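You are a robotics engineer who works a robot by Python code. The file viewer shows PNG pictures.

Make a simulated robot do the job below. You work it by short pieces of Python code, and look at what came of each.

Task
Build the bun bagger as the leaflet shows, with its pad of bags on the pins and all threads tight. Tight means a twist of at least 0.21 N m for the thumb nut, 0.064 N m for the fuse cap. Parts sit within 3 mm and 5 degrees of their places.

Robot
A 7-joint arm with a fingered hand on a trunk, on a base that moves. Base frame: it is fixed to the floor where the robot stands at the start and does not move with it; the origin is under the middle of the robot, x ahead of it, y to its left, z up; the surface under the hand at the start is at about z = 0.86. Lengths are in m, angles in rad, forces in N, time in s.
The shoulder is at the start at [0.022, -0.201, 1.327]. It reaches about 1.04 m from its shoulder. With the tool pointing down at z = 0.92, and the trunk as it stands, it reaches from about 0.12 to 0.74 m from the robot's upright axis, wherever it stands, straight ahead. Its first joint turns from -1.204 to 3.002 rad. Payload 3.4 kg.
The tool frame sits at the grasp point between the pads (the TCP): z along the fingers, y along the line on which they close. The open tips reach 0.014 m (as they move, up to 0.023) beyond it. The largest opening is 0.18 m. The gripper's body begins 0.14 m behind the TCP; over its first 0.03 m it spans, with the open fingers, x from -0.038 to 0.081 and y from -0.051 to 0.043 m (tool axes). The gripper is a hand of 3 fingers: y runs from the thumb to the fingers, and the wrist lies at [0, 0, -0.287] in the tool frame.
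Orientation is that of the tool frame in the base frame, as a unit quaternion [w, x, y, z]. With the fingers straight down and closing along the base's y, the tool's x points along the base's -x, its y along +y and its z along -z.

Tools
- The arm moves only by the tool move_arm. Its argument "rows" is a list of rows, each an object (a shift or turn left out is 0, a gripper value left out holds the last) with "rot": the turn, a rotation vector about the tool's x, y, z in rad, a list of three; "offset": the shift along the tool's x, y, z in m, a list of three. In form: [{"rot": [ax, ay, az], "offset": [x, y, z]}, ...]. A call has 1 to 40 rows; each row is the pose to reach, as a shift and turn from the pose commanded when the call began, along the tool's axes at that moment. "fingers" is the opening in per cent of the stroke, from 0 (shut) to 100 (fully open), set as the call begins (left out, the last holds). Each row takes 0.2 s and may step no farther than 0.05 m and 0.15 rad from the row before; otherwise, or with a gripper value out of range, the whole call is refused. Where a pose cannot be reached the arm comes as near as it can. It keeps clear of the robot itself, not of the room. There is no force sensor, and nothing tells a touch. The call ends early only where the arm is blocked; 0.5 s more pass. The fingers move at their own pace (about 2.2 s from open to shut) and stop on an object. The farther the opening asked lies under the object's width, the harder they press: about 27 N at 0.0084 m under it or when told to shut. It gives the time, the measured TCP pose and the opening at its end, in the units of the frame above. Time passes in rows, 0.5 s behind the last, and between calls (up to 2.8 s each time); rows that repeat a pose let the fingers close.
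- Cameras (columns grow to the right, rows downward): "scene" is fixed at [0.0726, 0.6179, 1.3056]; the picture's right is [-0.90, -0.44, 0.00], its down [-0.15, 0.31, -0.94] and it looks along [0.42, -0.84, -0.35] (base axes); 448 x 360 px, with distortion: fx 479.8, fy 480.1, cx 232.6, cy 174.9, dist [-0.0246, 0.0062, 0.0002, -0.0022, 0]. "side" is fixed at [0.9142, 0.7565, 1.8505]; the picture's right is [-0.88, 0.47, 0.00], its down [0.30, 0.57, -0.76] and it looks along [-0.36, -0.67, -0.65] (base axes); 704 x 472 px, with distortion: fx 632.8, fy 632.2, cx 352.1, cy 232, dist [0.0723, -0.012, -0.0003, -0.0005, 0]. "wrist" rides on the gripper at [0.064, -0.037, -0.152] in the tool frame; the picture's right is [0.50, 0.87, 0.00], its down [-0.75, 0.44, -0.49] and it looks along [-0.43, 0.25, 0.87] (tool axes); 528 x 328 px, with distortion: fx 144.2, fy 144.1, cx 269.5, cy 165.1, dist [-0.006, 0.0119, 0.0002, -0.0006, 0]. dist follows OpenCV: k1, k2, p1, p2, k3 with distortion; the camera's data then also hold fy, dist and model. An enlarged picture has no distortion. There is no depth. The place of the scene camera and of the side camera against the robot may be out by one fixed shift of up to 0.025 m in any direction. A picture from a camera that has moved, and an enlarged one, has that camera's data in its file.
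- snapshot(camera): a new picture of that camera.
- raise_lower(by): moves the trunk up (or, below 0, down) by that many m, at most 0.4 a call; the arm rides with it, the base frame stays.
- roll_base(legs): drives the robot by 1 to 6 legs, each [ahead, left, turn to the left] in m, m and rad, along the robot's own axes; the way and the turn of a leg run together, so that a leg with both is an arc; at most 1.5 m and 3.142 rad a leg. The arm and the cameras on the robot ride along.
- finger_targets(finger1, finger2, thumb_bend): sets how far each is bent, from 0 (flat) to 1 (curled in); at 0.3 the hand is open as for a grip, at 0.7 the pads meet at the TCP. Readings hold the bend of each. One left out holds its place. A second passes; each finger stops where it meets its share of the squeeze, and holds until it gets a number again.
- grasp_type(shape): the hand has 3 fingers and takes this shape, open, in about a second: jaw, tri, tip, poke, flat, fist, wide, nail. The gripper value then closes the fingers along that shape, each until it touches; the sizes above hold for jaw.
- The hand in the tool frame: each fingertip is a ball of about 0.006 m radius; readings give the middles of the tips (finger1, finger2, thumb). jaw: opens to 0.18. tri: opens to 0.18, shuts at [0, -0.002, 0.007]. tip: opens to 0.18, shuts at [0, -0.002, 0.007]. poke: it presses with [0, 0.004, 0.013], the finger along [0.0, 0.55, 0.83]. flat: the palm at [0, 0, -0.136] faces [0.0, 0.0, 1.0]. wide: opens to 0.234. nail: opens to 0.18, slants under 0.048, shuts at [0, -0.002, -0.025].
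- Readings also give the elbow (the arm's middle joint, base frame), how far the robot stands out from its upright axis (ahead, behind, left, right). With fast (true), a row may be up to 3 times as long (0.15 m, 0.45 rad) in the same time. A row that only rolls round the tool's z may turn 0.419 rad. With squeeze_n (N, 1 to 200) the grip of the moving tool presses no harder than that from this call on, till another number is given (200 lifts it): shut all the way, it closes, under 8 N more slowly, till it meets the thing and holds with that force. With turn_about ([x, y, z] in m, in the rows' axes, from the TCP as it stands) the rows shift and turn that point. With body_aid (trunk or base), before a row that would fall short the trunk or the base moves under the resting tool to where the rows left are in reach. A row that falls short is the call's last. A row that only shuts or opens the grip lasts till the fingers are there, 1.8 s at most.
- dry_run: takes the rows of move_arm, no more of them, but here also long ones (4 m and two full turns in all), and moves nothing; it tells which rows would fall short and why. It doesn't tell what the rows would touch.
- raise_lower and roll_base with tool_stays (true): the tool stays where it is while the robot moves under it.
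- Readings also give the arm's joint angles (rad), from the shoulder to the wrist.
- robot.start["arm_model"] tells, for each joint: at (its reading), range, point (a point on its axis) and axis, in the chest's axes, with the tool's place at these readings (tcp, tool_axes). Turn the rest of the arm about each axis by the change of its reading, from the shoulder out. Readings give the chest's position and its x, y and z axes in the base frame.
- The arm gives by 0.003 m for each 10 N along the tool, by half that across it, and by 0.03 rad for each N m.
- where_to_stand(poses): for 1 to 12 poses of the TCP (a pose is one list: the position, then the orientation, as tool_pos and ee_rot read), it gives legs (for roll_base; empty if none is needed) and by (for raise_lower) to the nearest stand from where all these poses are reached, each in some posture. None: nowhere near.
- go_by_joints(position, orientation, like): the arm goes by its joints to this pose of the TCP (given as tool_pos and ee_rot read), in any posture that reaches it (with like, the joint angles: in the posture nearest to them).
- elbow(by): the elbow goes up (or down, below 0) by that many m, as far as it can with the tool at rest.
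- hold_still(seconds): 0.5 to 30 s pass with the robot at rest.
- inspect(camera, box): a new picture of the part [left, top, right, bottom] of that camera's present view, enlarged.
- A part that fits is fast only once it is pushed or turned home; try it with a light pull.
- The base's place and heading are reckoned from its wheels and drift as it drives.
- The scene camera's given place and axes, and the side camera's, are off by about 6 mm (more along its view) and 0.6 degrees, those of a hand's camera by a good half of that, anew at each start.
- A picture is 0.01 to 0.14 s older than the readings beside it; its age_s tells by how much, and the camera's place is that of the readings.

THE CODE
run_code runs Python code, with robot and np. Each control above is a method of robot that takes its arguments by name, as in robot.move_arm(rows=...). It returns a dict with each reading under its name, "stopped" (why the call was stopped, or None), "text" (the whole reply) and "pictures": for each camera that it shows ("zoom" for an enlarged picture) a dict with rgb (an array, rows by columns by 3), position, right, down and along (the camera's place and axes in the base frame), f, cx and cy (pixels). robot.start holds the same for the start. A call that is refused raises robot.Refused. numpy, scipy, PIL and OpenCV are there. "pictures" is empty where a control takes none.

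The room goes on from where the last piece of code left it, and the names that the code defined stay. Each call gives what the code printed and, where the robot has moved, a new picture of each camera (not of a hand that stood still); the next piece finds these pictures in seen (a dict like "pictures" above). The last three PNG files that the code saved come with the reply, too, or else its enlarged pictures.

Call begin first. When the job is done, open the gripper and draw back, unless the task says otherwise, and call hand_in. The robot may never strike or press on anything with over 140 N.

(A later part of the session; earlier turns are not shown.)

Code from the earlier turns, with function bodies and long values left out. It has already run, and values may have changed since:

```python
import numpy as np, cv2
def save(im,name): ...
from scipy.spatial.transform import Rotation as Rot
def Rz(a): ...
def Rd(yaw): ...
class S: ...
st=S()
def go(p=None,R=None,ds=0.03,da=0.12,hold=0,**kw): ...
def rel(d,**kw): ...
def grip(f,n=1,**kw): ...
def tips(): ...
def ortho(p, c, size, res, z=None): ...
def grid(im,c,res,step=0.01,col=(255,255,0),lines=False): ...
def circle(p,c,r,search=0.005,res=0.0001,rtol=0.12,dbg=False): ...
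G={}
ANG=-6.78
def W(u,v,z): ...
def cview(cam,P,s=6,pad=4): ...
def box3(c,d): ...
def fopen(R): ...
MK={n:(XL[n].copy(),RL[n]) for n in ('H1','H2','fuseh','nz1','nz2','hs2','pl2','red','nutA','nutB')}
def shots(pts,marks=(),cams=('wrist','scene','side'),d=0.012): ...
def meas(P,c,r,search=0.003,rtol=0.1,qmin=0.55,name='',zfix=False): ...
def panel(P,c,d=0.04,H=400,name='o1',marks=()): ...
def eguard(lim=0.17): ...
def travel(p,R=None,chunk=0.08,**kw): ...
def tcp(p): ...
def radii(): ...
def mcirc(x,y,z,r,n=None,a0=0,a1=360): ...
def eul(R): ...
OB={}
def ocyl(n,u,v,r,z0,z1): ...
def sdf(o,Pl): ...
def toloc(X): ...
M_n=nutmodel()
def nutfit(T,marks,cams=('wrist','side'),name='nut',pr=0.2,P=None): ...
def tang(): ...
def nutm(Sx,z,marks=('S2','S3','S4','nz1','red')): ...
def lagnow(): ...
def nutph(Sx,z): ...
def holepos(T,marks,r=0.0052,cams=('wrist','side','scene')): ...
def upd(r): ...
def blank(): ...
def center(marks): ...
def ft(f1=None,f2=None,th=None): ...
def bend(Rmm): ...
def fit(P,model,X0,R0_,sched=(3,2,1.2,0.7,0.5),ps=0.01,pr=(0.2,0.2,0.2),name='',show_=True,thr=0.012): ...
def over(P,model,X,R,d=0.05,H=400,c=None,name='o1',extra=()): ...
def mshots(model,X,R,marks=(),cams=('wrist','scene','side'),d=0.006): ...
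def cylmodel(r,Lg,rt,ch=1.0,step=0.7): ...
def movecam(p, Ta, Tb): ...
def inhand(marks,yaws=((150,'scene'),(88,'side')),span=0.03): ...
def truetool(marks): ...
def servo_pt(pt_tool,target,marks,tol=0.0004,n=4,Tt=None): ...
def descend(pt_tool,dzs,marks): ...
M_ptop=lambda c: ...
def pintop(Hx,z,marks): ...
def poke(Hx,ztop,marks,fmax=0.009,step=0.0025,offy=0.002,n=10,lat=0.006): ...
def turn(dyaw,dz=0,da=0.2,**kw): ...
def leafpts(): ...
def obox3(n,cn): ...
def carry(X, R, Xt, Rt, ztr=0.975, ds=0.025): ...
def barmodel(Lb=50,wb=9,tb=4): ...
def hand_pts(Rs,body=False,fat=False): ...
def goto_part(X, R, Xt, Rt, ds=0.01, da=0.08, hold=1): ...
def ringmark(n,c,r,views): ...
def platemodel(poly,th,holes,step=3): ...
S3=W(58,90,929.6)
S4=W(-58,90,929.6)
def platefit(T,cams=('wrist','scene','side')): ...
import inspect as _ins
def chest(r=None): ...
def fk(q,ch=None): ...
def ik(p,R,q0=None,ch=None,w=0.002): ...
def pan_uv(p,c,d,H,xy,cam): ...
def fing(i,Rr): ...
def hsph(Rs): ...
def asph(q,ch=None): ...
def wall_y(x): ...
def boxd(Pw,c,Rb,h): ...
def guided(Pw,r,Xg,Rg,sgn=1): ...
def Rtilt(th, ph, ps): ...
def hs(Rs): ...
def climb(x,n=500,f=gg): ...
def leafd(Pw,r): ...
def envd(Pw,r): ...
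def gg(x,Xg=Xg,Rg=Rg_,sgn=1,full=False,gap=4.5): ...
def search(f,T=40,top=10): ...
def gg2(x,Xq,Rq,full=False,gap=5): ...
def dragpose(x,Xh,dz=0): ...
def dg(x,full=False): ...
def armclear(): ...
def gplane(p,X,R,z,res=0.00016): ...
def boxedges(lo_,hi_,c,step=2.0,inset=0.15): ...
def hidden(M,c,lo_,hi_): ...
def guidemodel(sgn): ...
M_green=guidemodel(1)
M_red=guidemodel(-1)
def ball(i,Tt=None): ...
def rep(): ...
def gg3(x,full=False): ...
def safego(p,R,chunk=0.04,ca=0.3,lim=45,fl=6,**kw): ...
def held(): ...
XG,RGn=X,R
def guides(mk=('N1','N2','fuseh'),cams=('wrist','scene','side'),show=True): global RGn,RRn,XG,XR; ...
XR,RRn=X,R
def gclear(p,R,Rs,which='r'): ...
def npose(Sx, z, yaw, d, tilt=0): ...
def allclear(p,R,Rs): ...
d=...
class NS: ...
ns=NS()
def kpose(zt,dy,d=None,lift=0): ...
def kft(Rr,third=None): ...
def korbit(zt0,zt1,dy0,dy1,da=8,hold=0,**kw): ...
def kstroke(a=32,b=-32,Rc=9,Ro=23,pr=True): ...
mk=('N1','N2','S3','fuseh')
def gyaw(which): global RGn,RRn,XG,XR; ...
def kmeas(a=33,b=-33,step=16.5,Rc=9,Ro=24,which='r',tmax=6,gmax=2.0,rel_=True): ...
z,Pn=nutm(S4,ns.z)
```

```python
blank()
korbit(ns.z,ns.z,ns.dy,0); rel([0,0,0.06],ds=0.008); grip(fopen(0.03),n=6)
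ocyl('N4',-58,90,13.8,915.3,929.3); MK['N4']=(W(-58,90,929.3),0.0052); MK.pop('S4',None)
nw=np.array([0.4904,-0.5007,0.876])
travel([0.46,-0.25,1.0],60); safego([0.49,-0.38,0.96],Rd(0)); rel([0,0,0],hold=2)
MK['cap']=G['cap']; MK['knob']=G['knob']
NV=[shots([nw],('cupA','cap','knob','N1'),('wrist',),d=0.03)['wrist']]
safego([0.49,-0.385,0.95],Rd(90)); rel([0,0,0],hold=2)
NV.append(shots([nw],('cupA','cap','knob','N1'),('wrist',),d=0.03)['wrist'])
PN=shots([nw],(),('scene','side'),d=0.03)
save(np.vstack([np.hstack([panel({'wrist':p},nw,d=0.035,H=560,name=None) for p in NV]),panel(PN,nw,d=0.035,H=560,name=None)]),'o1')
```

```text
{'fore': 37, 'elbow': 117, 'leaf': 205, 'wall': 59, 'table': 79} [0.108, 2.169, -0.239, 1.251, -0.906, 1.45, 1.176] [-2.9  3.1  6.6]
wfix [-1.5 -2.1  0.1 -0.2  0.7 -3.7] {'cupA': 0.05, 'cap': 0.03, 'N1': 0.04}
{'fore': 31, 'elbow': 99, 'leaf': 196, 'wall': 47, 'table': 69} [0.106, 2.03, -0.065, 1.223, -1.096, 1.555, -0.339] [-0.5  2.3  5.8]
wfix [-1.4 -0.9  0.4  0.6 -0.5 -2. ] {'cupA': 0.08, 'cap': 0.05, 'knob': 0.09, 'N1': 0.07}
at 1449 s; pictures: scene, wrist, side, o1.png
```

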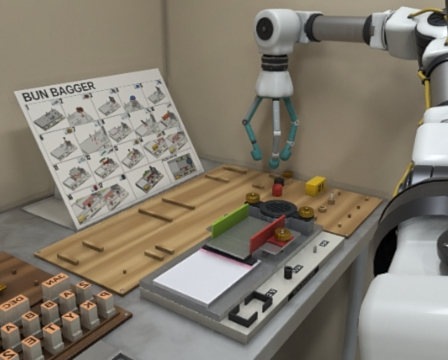

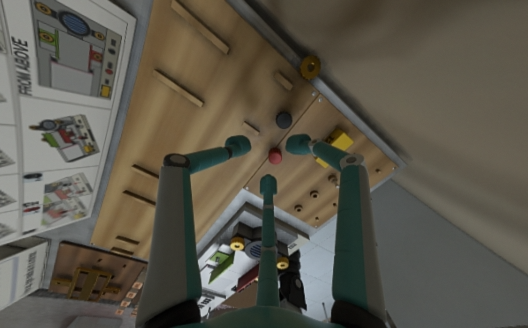

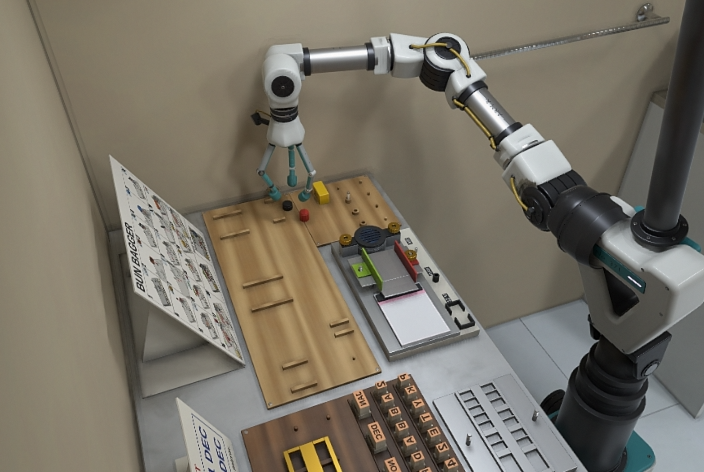

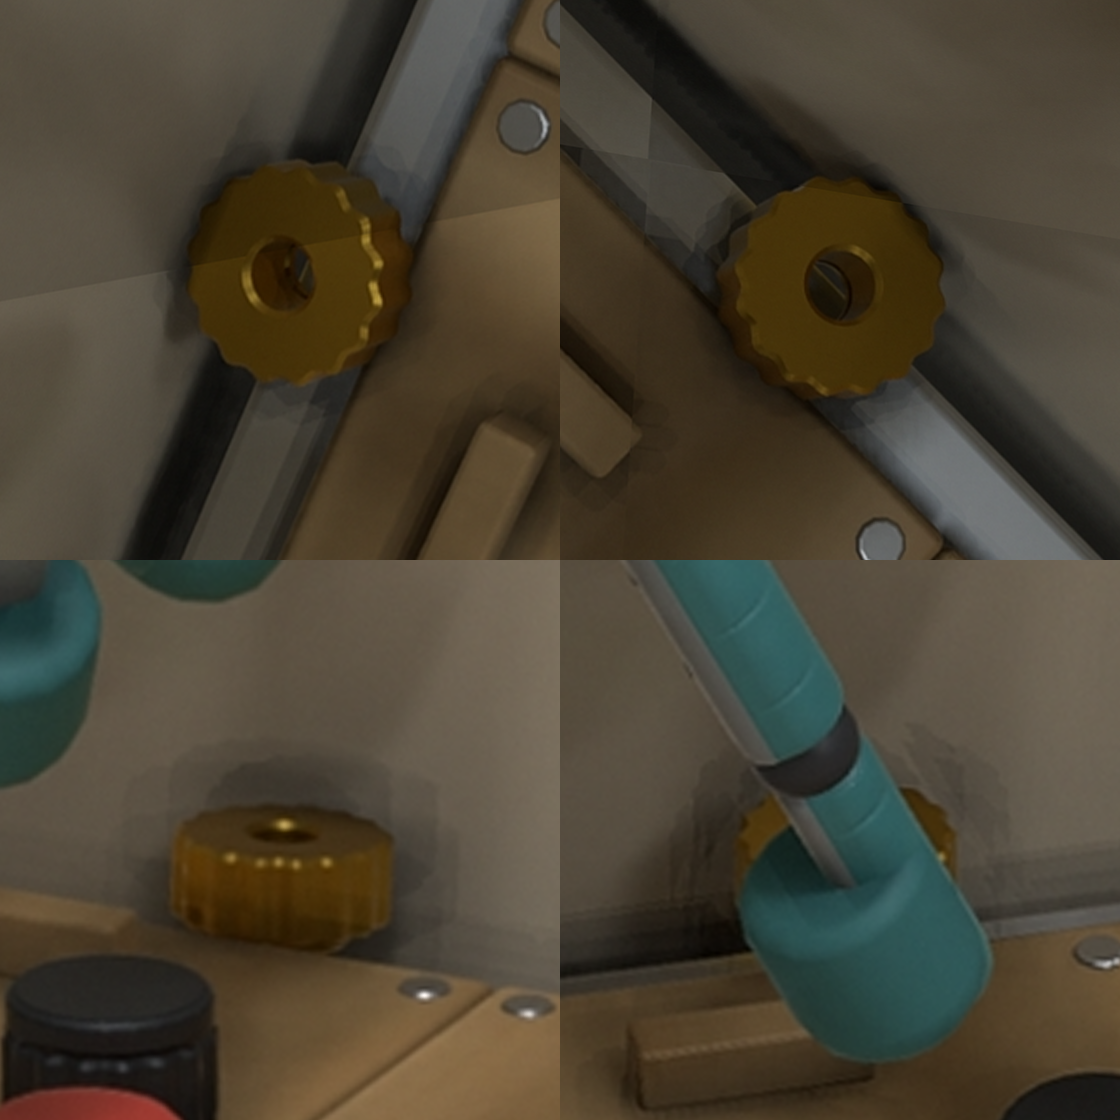

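```python
blank()
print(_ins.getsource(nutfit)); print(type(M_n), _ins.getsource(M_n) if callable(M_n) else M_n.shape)
PP={'a':NV[0],'b':NV[1],'scene':PN['scene']}
def nutmodel(c):
    a=np.degrees(np.arctan2(c[1],c[0])); return np.vstack([mcirc(0,0,0,5.0,n=30),mcirc(0,0,-0.3,13.3,n=64),mcirc(0,0,-13.7,13.3,n=24,a0=a-65,a1=a+65)])
Xn,Rn=fit(PP,nutmodel,nw,Rot.from_rotvec([np.radians(12),0,0]).as_matrix(),pr=(0.3,0.3,0.001),sched=(2.5,1.5,1.2,1.2)); print(Xn,Rn[:,2],np.degrees(np.arccos(Rn[2,2])),'wall dist',(Xn[1]-wall_y(Xn[0]))*993)
over(PP,nutmodel,Xn,Rn,d=0.025,H=450)
c=np.array([0.49,-0.47,0.8667]); save(np.hstack([grid(ortho(p,c,(0.14,0.11),0.0002,0.8667),c,0.0002,0.01) for p in NV]),'o2')
```

```text
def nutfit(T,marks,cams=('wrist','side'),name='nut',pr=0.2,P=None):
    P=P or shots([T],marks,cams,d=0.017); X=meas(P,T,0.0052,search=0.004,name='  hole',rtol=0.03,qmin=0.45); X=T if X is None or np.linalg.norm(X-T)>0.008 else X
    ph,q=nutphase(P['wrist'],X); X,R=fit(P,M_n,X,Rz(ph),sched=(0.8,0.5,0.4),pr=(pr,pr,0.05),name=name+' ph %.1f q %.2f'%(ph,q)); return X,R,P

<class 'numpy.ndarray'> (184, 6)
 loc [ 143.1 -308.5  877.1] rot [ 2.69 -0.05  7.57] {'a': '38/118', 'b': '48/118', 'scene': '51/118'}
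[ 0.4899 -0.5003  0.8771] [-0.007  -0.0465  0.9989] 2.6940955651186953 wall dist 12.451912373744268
at 1449 s; pictures: o1.png, o2.png
```

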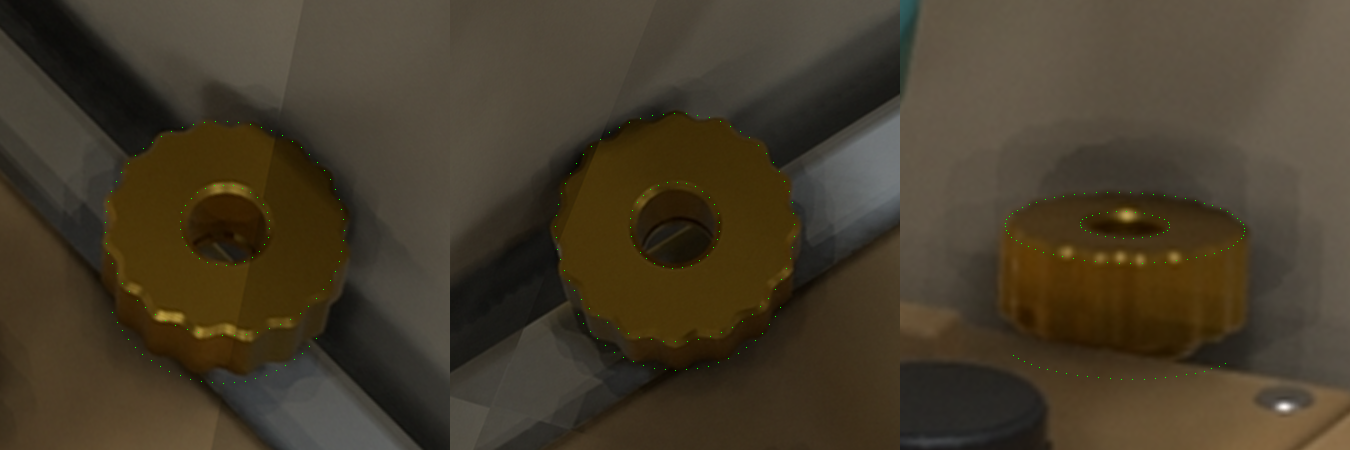

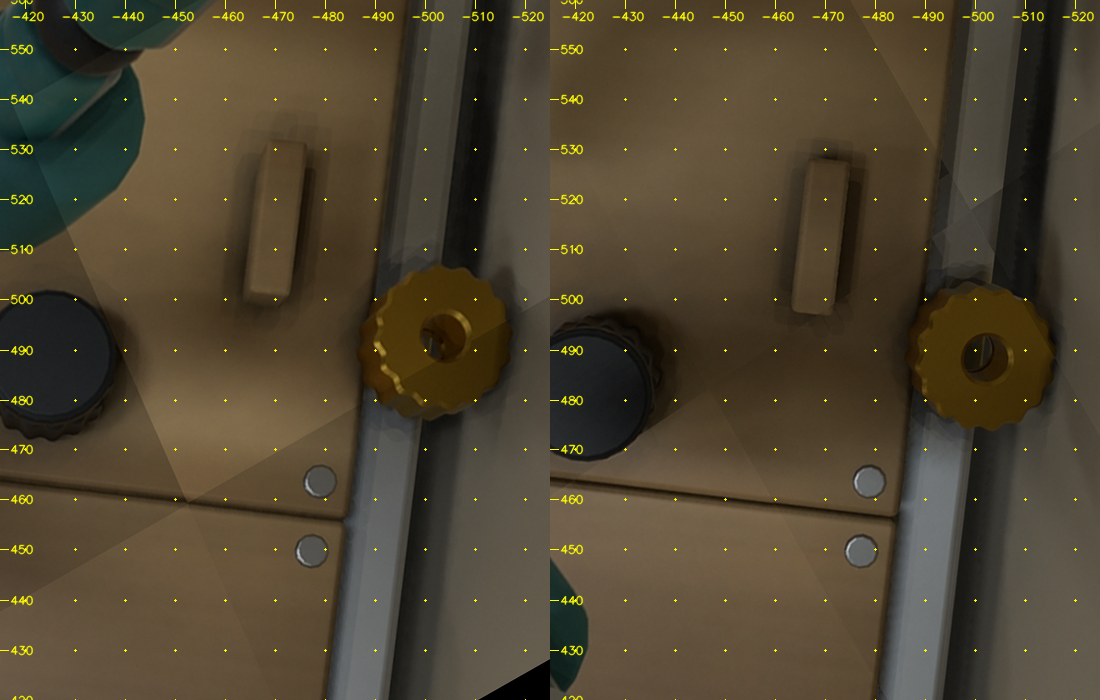

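```python
blank()
OB['stk']=('b',toloc(np.array([[0.5135,-0.4685,0.871]]))[0],np.array([16,4.5,4.5]),Rz(0)); ocyl('nutwall',143.1,-308.5,13.6,863,877.1)
OB['board']=('b',np.array([150,-100,863.7]),np.array([300,195.5,3]),Rz(0))
ns4=NS(); ns4.__dict__.update(ns.__dict__)
ns.S=Xn+[0,0.0008,0]; ns.k=2; ns.y0=173.2; ns.d=10; ns.dep=0.0038; ns.z=Xn[2]
for tilt in (-22,-26,-30):
    ns.tilt=tilt; p_,R_=kpose(ns.z,0)
    for Rs in ([27,27,-16],[19,19,-16]):
        H=hsph(np.array(Rs,float)); Pw=p_+(H[:,:3]+[0,0,1])@R_.T/1000; Pl=toloc(Pw)
        res=sorted([(round(float((d:=sdf(o,Pl)-H[:,3]).min()),1),n,int(H[d.argmin(),4])) for n,o in OB.items() if n!='wall'])[:4]
        print(tilt,Rs,'wall %.1f'%envd(Pw,H[:,3]/1000)['wall'],res,'thumb-nut %.1f'%(sdf(OB['nutwall'],Pl)-H[:,3])[H[:,4]==2].min())
    q0=np.array(st.r['joint angles']); q0[6]-=np.radians(83); q,e=ik(p_,R_,q0); A_=asph(q); print('   ',q,round(e,4),round(envd(A_[:15,:3],A_[:15,3])['wall']))
ft(bend(27),bend(27),bend(-16)); ft(th=bend(-16)); print(tips()*1000)
```

```text
-22 [27, 27, -16] wall 0.9 [(1.1, 'nutwall', 2), (10.5, 'board', 0), (13.4, 'stk', 2), (19.0, 'knob', 2)] thumb-nut 1.1
-22 [19, 19, -16] wall 3.6 [(-3.7, 'nutwall', 0), (6.6, 'board', 0), (13.4, 'stk', 2), (19.0, 'knob', 2)] thumb-nut 1.1
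    [-0.0792  2.0539 -0.1176  1.2238 -1.3641  1.2749 -1.7162] 0.0 31
-26 [27, 27, -16] wall 3.0 [(1.2, 'nutwall', 2), (10.6, 'board', 0), (11.5, 'stk', 2), (14.7, 'knob', 2)] thumb-nut 1.2
-26 [19, 19, -16] wall 5.5 [(-3.7, 'nutwall', 0), (6.6, 'board', 0), (11.5, 'stk', 2), (14.7, 'knob', 2)] thumb-nut 1.2
    [-0.0849  2.0791 -0.1271  1.279  -1.4251  1.2521 -1.6385] 0.0 51
-30 [27, 27, -16] wall 3.4 [(1.2, 'nutwall', 2), (9.5, 'stk', 2), (10.5, 'knob', 2), (10.6, 'board', 0)] thumb-nut 1.2
-30 [19, 19, -16] wall 6.5 [(-3.7, 'nutwall', 0), (6.7, 'board', 0), (9.5, 'stk', 2), (10.5, 'knob', 2)] thumb-nut 1.2
    [-0.0997  2.1047 -0.1302  1.3297 -1.4873  1.2355 -1.5585] 0.0 71
[[ 25.2  14.8   7.5]
 [-24.3  14.7   8.2]
 [  0.1  15.2  -2.9]]
at 1451 s; pictures: scene, wrist, side
```

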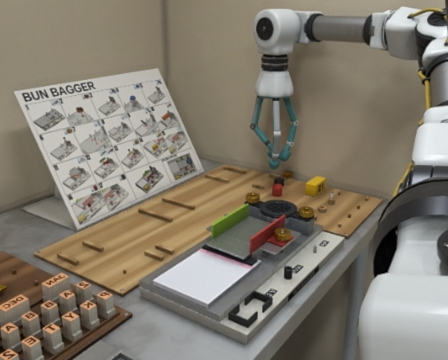

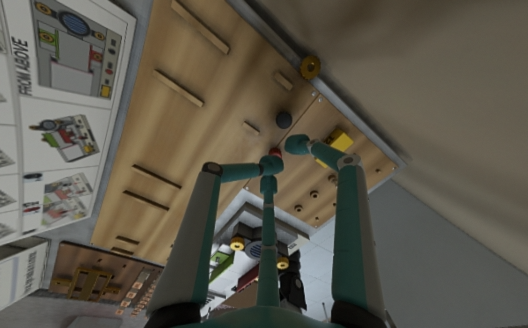

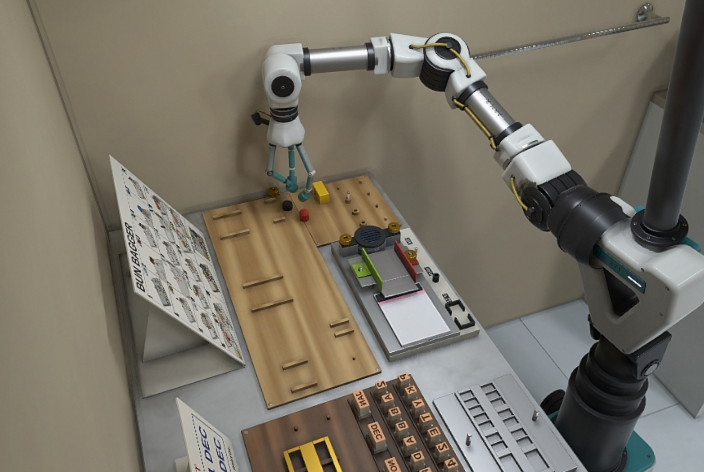

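```python
blank()
upd(robot.move_arm(rows=[{}],squeeze_n=22))
ft(bend(24),bend(24),bend(-21)); ft(th=bend(-21)); print(tips()*1000)
ns.tilt=-30; ns.dep=0.0035; ns.d=10
mk3=('cupA','cap','knob','N1')
safego([0.49,-0.38,0.96],Rd(130)); safego([0.49,-0.38,0.96],Rd(173.2)); center(mk3)
p_,R_=kpose(ns.z,0,lift=0.045); safego(p_+[0.003,0.03,0.01],R_,ca=0.2); center(mk3)
p_,R_=kpose(ns.z,0,lift=0.016); safego(p_+[0,0.004,0],R_,chunk=0.02,ds=0.008); rel([0,0,0],hold=1)
P=shots([Xn],mk3,('wrist','scene','side'),d=0.035); Tt=tcp(P['wrist']); print(np.round((Tt[0]-st.p)*1000,1),np.round(np.degrees(Rot.from_matrix(Tt[1]@st.R.T).as_rotvec()),2))
print([np.round(Rz(-6.8).T@(ball(i,Tt)-Xn)*1000,1) for i in range(3)])
panel(P,Xn,d=0.04,H=520,marks=[ball(i,Tt) for i in range(3)]+[Xn])
```

```text
[[ 22.5  11.7   8.2]
 [-21.   13.1   8.1]
 [  0.7  21.6  -6.7]]
{'fore': 37, 'elbow': 97, 'leaf': 216, 'wall': 69, 'table': 79} [0.106, 2.005, 0.007, 1.225, -1.148, 1.606, -1.009] [-1.6  2.8  6. ]
{'fore': 36, 'elbow': 94, 'leaf': 201, 'wall': 87, 'table': 77} [0.096, 1.967, 0.072, 1.22, -1.197, 1.642, -1.747] [-0.4  1.8  3.9]
tcp err [-0.8  1.6  4.2]
{'fore': 112, 'elbow': 112, 'leaf': 188, 'wall': 36, 'table': 36} [0.01, 2.096, -0.023, 1.41, -1.569, 1.426, -1.515] [-0.3  1.6  1.9]
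tcp err [-0.8  0.6  1.1]
{'fore': 83, 'elbow': 103, 'leaf': 169, 'wall': 8, 'table': -4} [-0.037, 2.046, -0.044, 1.368, -1.604, 1.354, -1.532] [ 1.5 -0.6  0.5]
wfix [-1.2 -1.5  0.9  0.1  0.   0.6] {'cap': 0.02}
[ 2.5 -0.9  2.3] [-0.88 -0.1  -0.03]
[array([24. ,  1.4, 15. ]), array([-19. ,   0.9,  15.6]), array([ 2.6,  1.2, 32.8])]
at 1466 s; pictures: scene, wrist, side, o1.png
```

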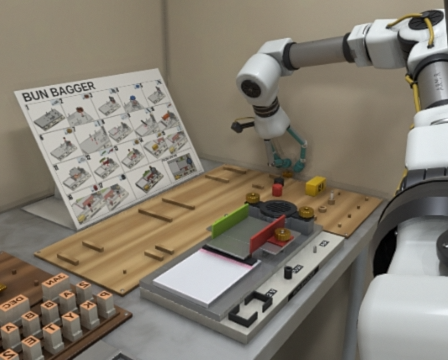

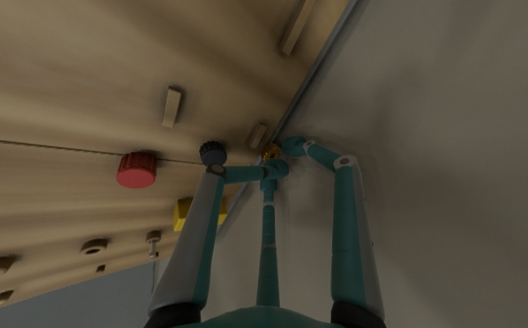

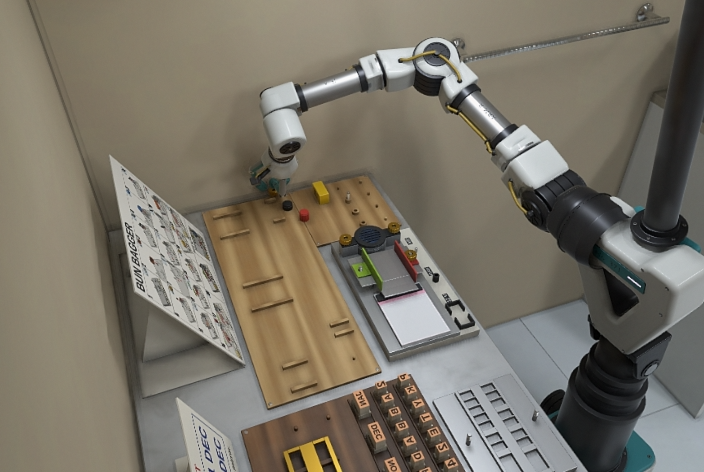

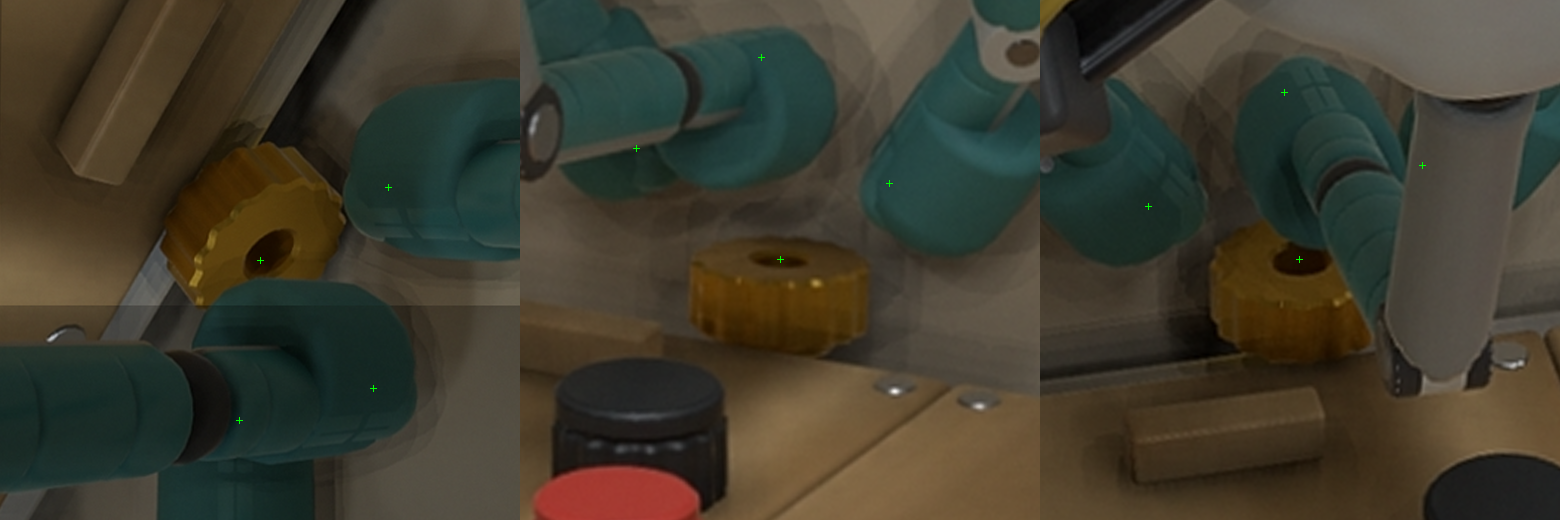

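```python
blank()
MK['nw']=(Xn,0.005)
def nwrel():
    p=cview('wrist',box3(Xn,0.02)); o=circle(p,Xn,0.005,search=0.005,rtol=0.05); Tt=tcp(p); sh=o['X']-Xn
    b=[ball(i,Tt)-sh for i in range(3)]; print('shift',np.round(sh*1000,1),'q %.2f'%o['q'],[np.round(Rz(-6.8).T@(x-Xn)*1000,1) for x in b]); return b,p
b,p=nwrel(); mid=(b[0]+b[1])/2
# closing moves the tips about 2 mm toward the board and 1.2 mm down, so aim 1.3 mm wallward and 2.5 mm deep
aim=Xn+Rz(-6.8)@np.array([0,-0.0010,-0.0030])
rel(aim-mid+[0,0,0.008],ds=0.004,hold=1); b,p=nwrel(); mid=(b[0]+b[1])/2
rel(aim-mid,ds=0.003,hold=1); print(np.round((st.mp-st.p)*1000,1),tang())
P=shots([Xn],(),('wrist','scene','side'),d=0.035); panel(P,Xn,d=0.04,H=520)
```

```text
shift [2.9 0.3 0. ] q 0.51 [array([22.1,  2.4, 14.1]), array([-20.9,   1.9,  14.8]), array([ 0.7,  2.2, 31.9])]
shift [2.9 1.3 0. ] q 0.47 [array([20.4, -2.1,  3. ]), array([-22.7,  -2.6,   3.6]), array([-1. , -2.4, 20.7])]
[-0.4  1.1 -0.4] [-0.4 -0.8  0.7]
at 1468 s; pictures: scene, wrist, side, o1.png
```

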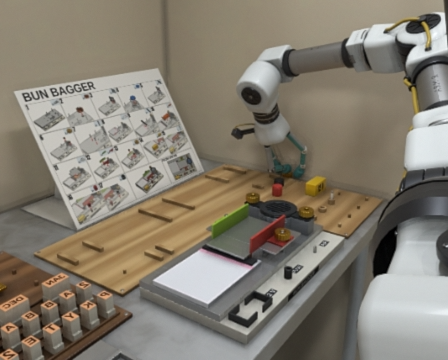

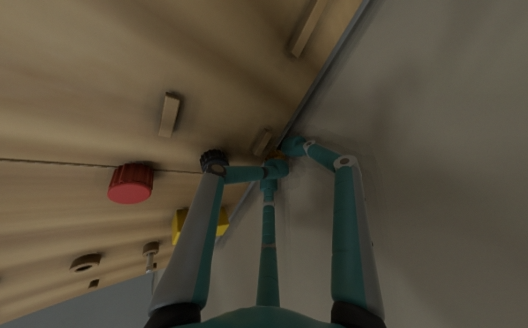

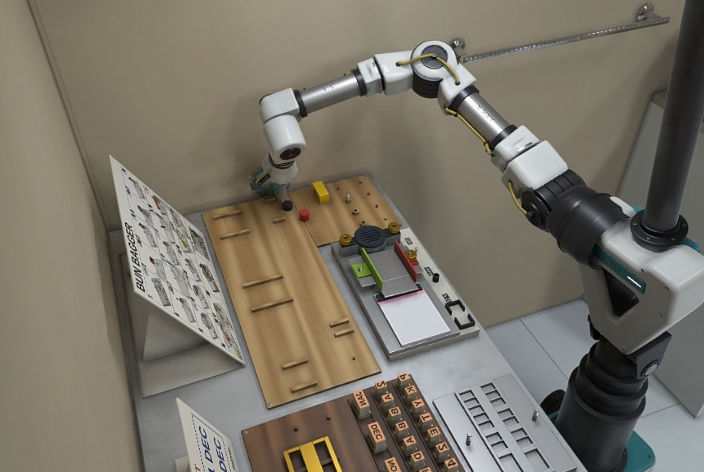

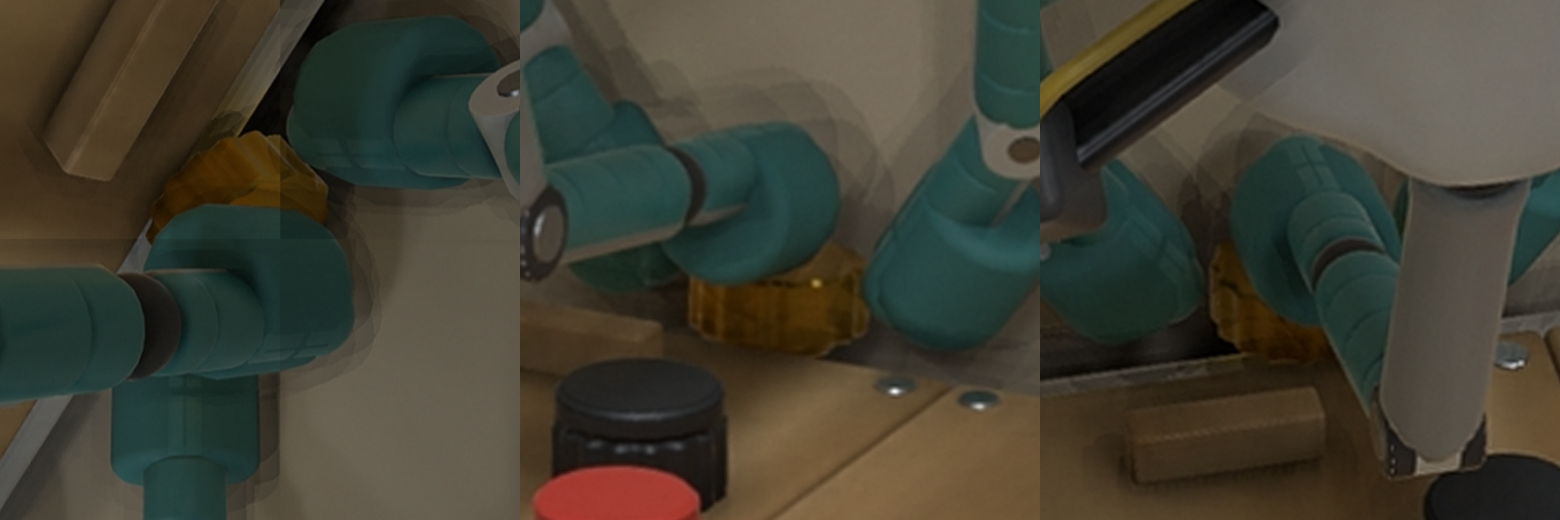

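```python
blank()
rel([0,0,-0.002],hold=1); ft(bend(8),bend(8)); print(tips()*1000,tang()); upd(robot.hold_still(seconds=1)); print(tips()*1000,np.round((st.mp-st.p)*1000,1))
rel([0,0,0.008],ds=0.002,hold=1); print(tips()*1000,np.round((st.mp-st.p)*1000,1))
rel([0.001,0.008,0.012],ds=0.004,hold=1); print(tips()*1000)
Xq=Xn+[0.001,0.008,0.02]; P=shots([Xq,Xn],(),('wrist','scene','side'),d=0.03); panel(P,Xq,d=0.04,H=520)
```

```text
[[ 16.4   8.   10.9]
 [-18.    8.7  10.9]
 [  0.7  21.6  -6.7]] [-1.3  1.5  0.7]
[[ 17.1   8.4  10.5]
 [-18.    8.7  10.9]
 [  0.7  21.6  -6.7]] [ 2.4 -0.9  3.6]
[[ 18.5   6.5  10. ]
 [-18.1   7.1  11.5]
 [  0.7  21.6  -6.7]] [ 0.8 -1.   0.8]
[[ 18.2   6.   10.5]
 [-18.1   6.7   9.8]
 [  0.7  21.6  -6.7]]
at 1472 s; pictures: scene, wrist, side, o1.png
```

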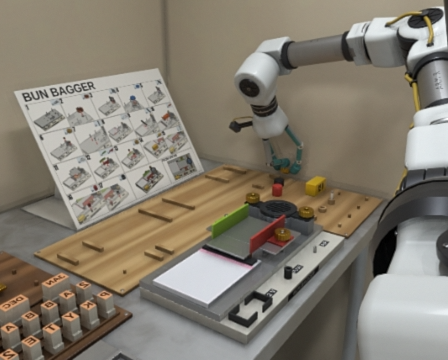

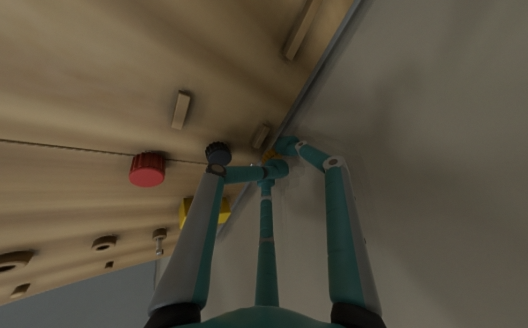

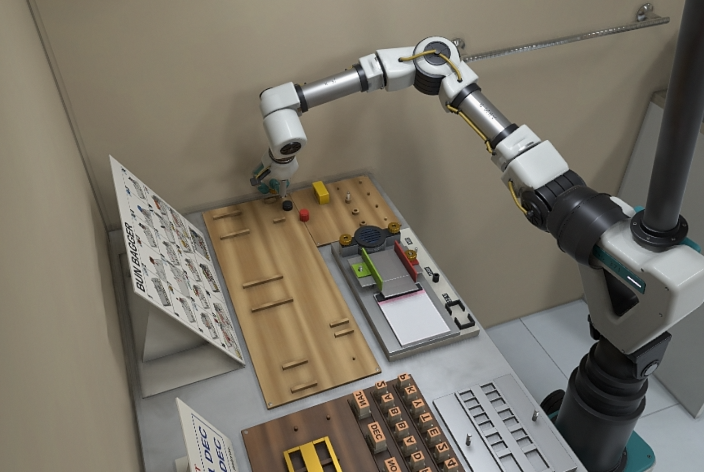

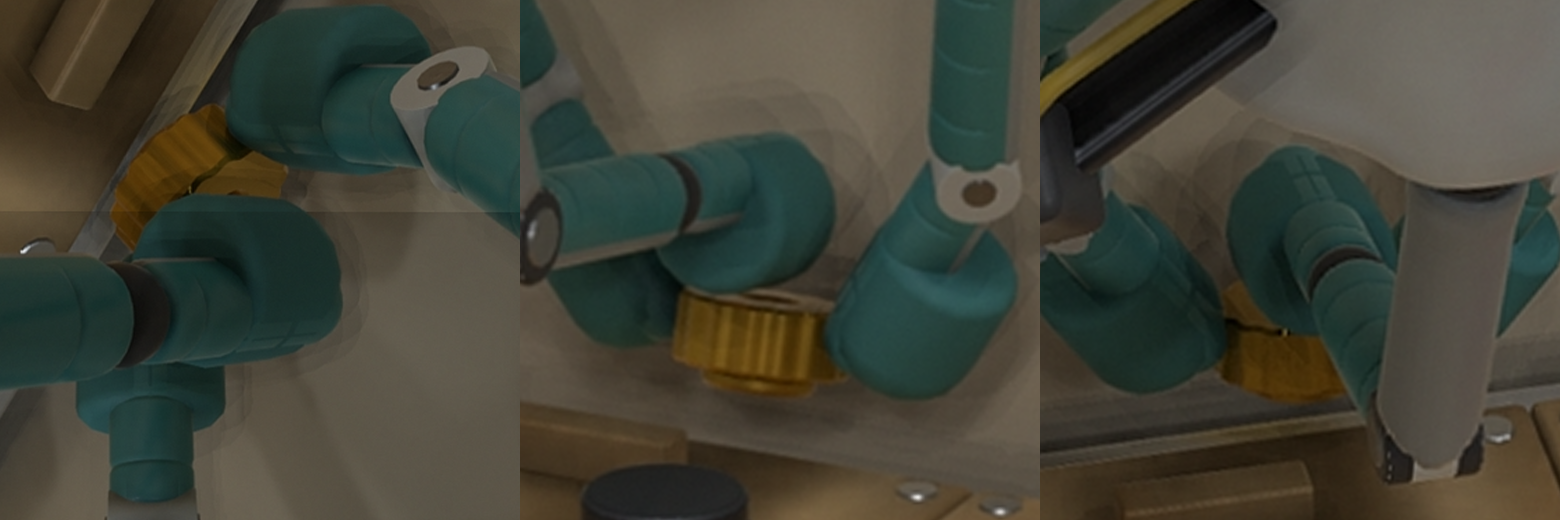

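```python
blank()
MK.pop('nw'); OB.pop('nutwall')
mid_t=(tips()[0]+tips()[1])/2+[0,0,0.002]
rel([0.003,0.025,0.03],ds=0.008); Xb=np.array([0.545,-0.275,0.8807])
travel(Xb+[0,0,0.06]-st.R@mid_t,st.R,ds=0.015); go(Xb+[0,0,0.012]-st.R@mid_t,ds=0.008,hold=2); print(tips()*1000)
P=shots([Xb+[0,0,0.012]],('cupA','cap','N1','knob'),('wrist','scene','side'),d=0.025); Tt=tcp(P['wrist']); mid=Tt[0]+Tt[1]@mid_t; print(mid,np.round((Tt[0]-st.p)*1000,1))
panel(P,mid,d=0.035,H=520,marks=[mid,np.array([mid[0],mid[1],0.8667])])
```

```text
[[ 18.2   6.   10.5]
 [-18.1   6.7   9.8]
 [  0.7  21.6  -6.7]]
wfix [ 0.1 -0.9  1.  -0.1  0.2  0.7] {'cupA': 0.02}
[ 0.5462 -0.2757  0.8906] [ 1.3 -0.5 -2.3]
at 1481 s; pictures: scene, wrist, side, o1.png
```

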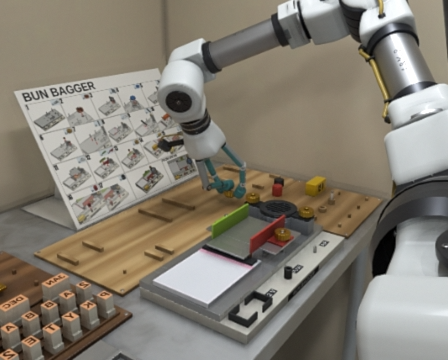

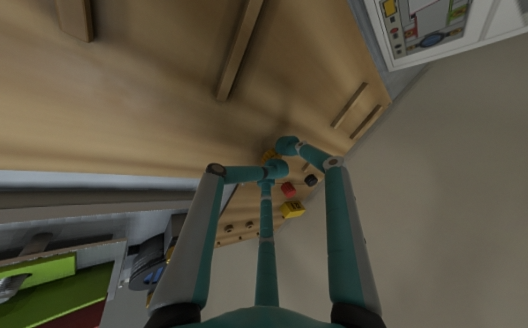

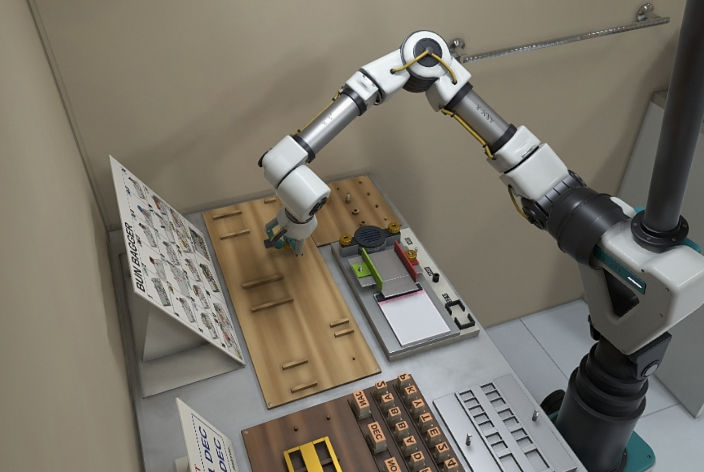

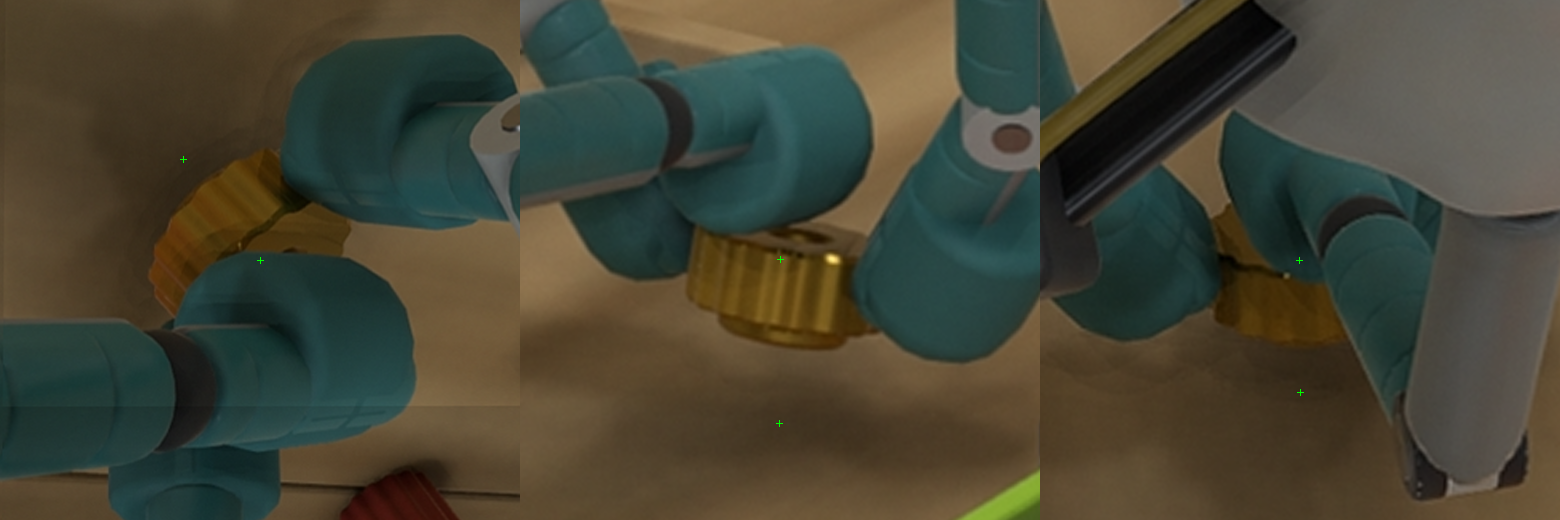

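```python
blank()
rel([0,0,-0.0118],ds=0.002,hold=1); print(tips()*1000)
ft(bend(27),bend(27)); rel([0,0,0.04],ds=0.006); go([Xb[0],Xb[1],0.95],Rd(173.2),ds=0.015,fingers=fopen(0.026)); st.yaw=173.2; eguard(); turn(82.5-173.2,da=0.2)
go([Xb[0],Xb[1],0.925],hold=2)
cn=np.array([mid[0],mid[1],0.8807]); P=shots([cn],('cupA','cap','N1','knob'),('wrist','scene','side'),d=0.02)
cn2=meas(P,cn,0.0051,search=0.006,name='nut',rtol=0.04,qmin=0.45); print(cn2); panel(P,cn,d=0.035,H=520,marks=[cn2])
```

```text
[[ 18.2   6.   10.5]
 [-18.1   6.7   9.8]
 [  0.7  21.6  -6.7]]
wfix [-1.1 -1.3  0.4 -0.8  1.4 -0.8] {'cupA': 0.08, 'cap': 0.01, 'N1': 0.06, 'knob': 0.02}
nut loc [169.7 -77.4 880.9] {'wrist': ((5.1), 1.0, 0.04), 'scene': ((5.0), 0.62, 0.08), 'side': ((5.1), 0.72, 0.09)}
[ 0.5465 -0.2747  0.8809]
at 1491 s; pictures: scene, wrist, side, o1.png
```

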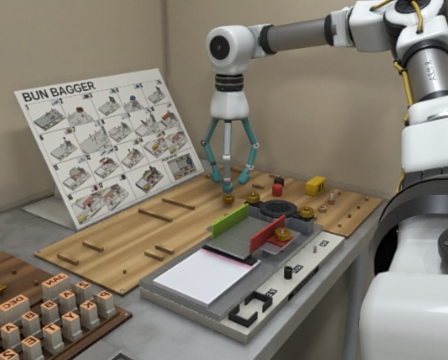

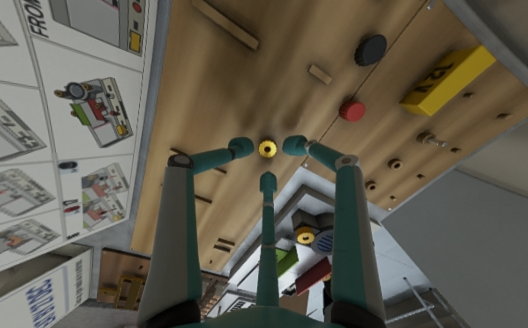

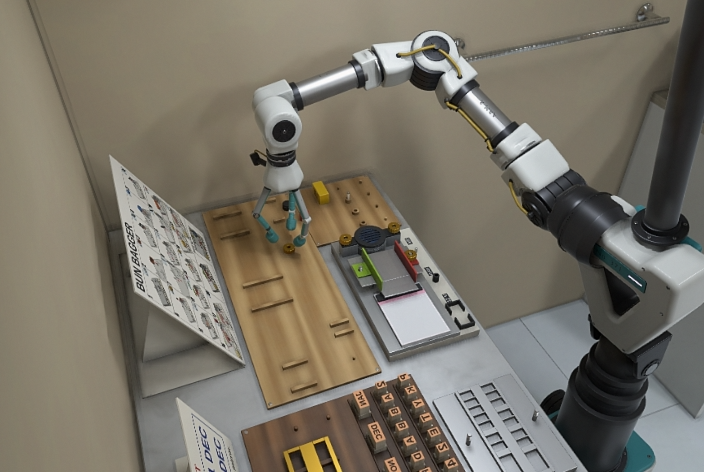

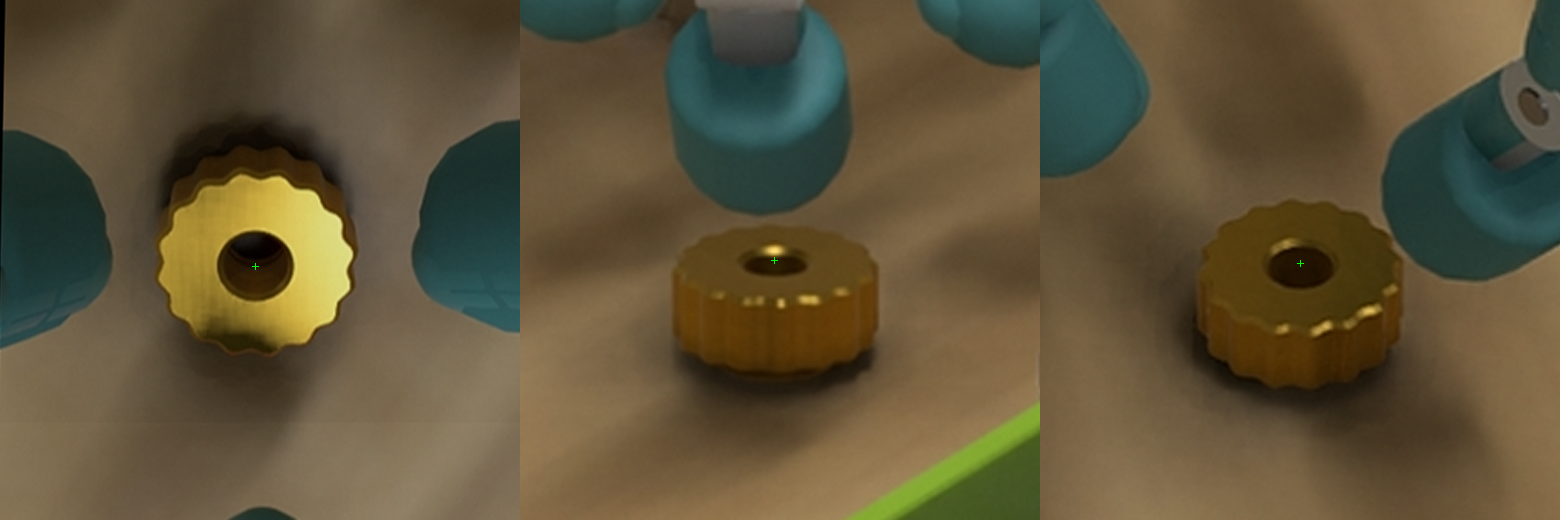

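```python
blank()
MK['nb']=(cn2,0.0051); mk3=('nb','cupA','cap','N1','knob')
go([cn2[0],cn2[1],0.903],hold=2); center(mk3); go([cn2[0],cn2[1],0.8807+0.006],ds=0.005,hold=1)
grip(0,n=8,squeeze_n=12); print(radii()); rel([0,0,0.025],ds=0.005,hold=1); MK.pop('nb')
go([st.p[0],st.p[1],0.99],ds=0.015); travel([S3[0],S3[1],0.99],82.5,ds=0.025); go([S3[0],S3[1],0.958],ds=0.01,hold=2)
mk=('N1','N2','N4','fuseh','cupA'); center(mk); go([S3[0],S3[1],0.958],hold=1)
X,P=holepos(np.array([S3[0],S3[1],0.952]),mk); zs=S3[2]
for i in range(5):
    d=np.array([S3[0],S3[1],zs+0.0155])-X; d[:2]*=(1 if i==0 else 0.7); rel(d,hold=1); X,P=holepos(np.array([S3[0],S3[1],zs+0.0155]),mk)
    if np.linalg.norm((X-S3)[:2])<0.00045: break
gap=st.p[2]-X[2]; print(gap,[gclear([S3[0],S3[1],z+0.006],Rd(82.5),[17.5]*3,'g') for z in (0.941,0.9395)])
go([st.p[0],st.p[1],0.9398+gap],ds=0.001,hold=1)
X,P=holepos(np.array([S3[0],S3[1],0.9398]),mk); print('now',st.p[2]-X[2],radii(),tang())
panel(P,X,d=0.035,H=500)
```

```text
tcp err [ 0.3 -1.9 -1.6]
(array([17. , 17.8, 17.5]), array([6.4, 7.2, 6.2]))
tcp err [ 0.6  1.8 -3.7]
wfix [-0.6 -1.3  1.1 -1.1 -0.1 -1.3] {'N1': 0.02, 'N2': 0.1, 'fuseh': 0.07}
hole loc [ 57.7  89.8 953.8] {'wrist': ((5.0), 0.62, 0.09), 'side': ((5.0), 0.53, 0.09)}
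wfix [ 0.1 -1.6  0.  -0.  -0.1 -1.6] {'N1': 0.05, 'N2': 0.04}
hole loc [ 57.8  90.4 945.2] {'wrist': ((5.0), 0.6, 0.09), 'side': ((5.0), 0.58, 0.09)}
0.004134816497183835 [[0.4, 0.2, 29.2], [-0.1, -0.3, 29.1]]
wfix [-0.6 -0.5  0.5 -1.3 -0.2 -3. ] {'N1': 0.03, 'N2': 0.12, 'fuseh': 0.08}
hole loc [ 58.5  89.5 940.5] {'wrist': ((5.0), 0.58, 0.13), 'side': ((5.0), 0.68, 0.13)}
now 0.0034055537842370143 (array([15.2, 16. , 15.8]), array([7. , 5.3, 6.1])) [ 0.3  0.  -0.7]
at 1506 s; pictures: scene, wrist, side, o1.png
```

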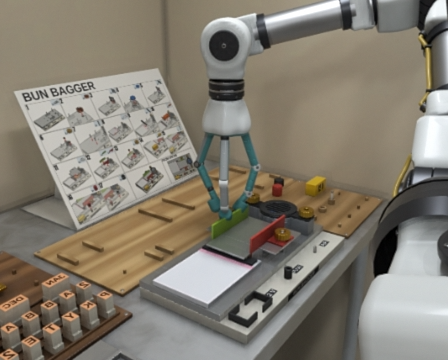

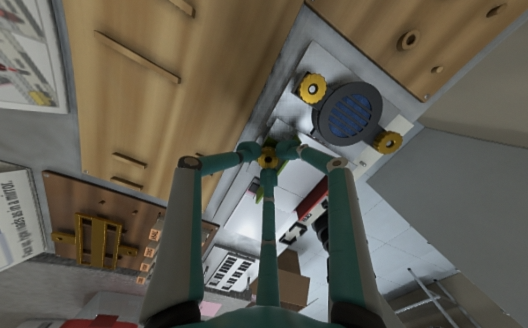

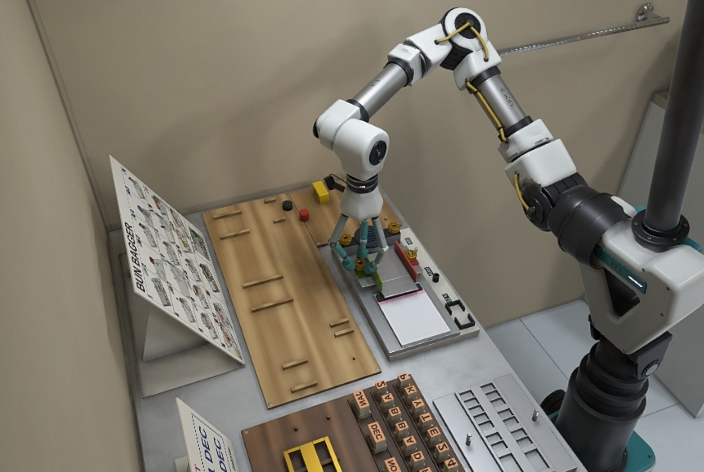

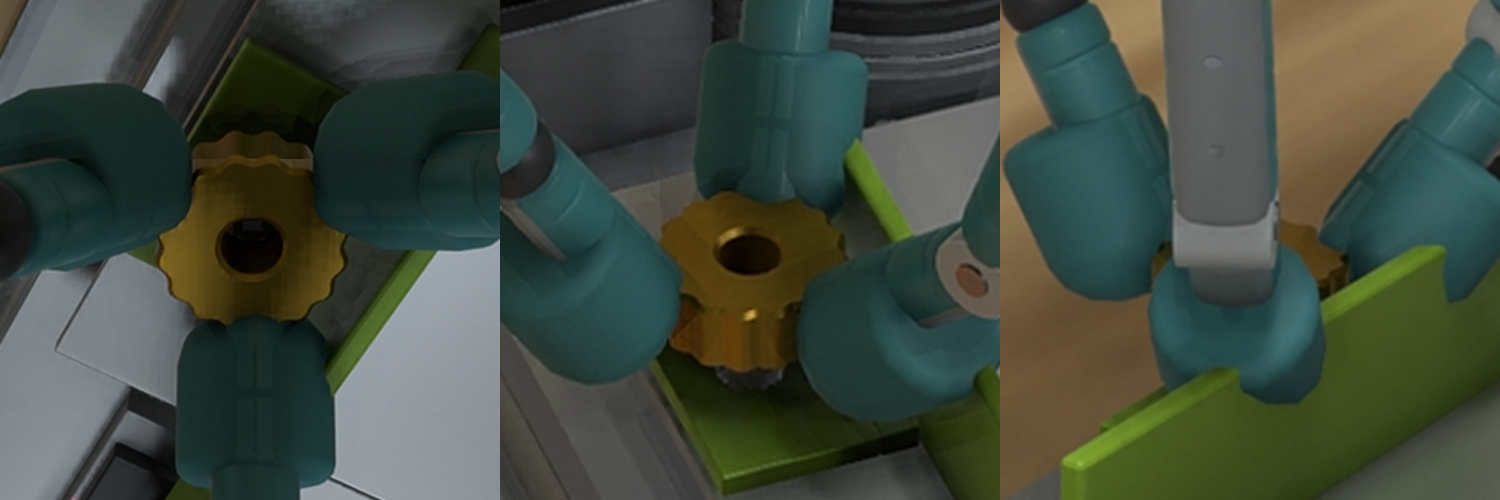

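```python
blank()
out3=Rz(ANG)@np.array([1.,0,0])
ft(bend(18),bend(18),bend(28)); print(radii(),tang())
rel(out3*0.0025,hold=1); ft(bend(23),bend(23)); rel(out3*0.004,hold=1); rel([0,0,0.045],ds=0.006,hold=1)
z,Pn=nutm(S3,0.9346); P=guides(mk,show=False)
ns.S=S3; ns.k=1; ns.y0=142.5; ns.d=7.5; ns.tilt=4; ns.dep=0.0035; ns.z=0.9345; ns.zmin=0.9293
eguard(); turn(60,da=0.2); ft(bend(24),0.0,bend(24)); ft(f2=0.0); upd(robot.hold_still(seconds=0.5)); print(radii())
for dy in (-35,-30,30,35): print(dy,gclear(*kpose(ns.z,dy),[19,138,19],'g'),gclear(*kpose(ns.z,dy),[25,138,25],'g'),allclear(*kpose(0.9296,dy),[19,138,19]))
panel(Pn,np.array([S3[0],S3[1],0.9346]),d=0.03,H=500)
```

```text
(array([18.6, 19.7, 29.4]), array([6.7, 7.1, 7.4])) [ 0.7  0.2 -0.1]
  nut top [('side', np.float64(0.93436), 0.79), ('scene', np.float64(0.9344), 0.64)]
wfix [-0.  -1.2  1.1  0.4  0.3 -2.3] {'N1': 0.07, 'N2': 0.02, 'N4': 0.06, 'fuseh': 0.08}
green loc [ 58.1  89.7 918.8] rot [-0.03 -2.24  0.05] {'wrist': '97/297', 'scene': '56/200', 'side': '103/296'}
red loc [-59.3  90.  915. ] rot [ -0.19  -1.16 179.74] {'wrist': '74/235', 'scene': '101/295', 'side': '143/260'}
(array([ 24.5, 122.1,  24.6]), array([ 8. , -6.4,  7. ]))
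-35 [4.0, 87.4, 22.9] [3.5, 87.4, 28.3] [(3.3, 'gtab', 0), (3.3, 'gwall', 0)]
-30 [5.3, 91.1, 21.8] [5.3, 91.1, 26.9] [(3.3, 'gtab', 0), (5.0, 'gwall', 0)]
30 [21.8, 91.9, 5.3] [26.9, 91.9, 5.3] [(3.3, 'gtab', 0), (5.0, 'gwall', 2)]
35 [22.9, 89.9, 4.0] [28.3, 89.9, 3.5] [(3.3, 'gtab', 0), (3.7, 'gwall', 2)]
at 1517 s; pictures: scene, wrist, side, o1.png
```

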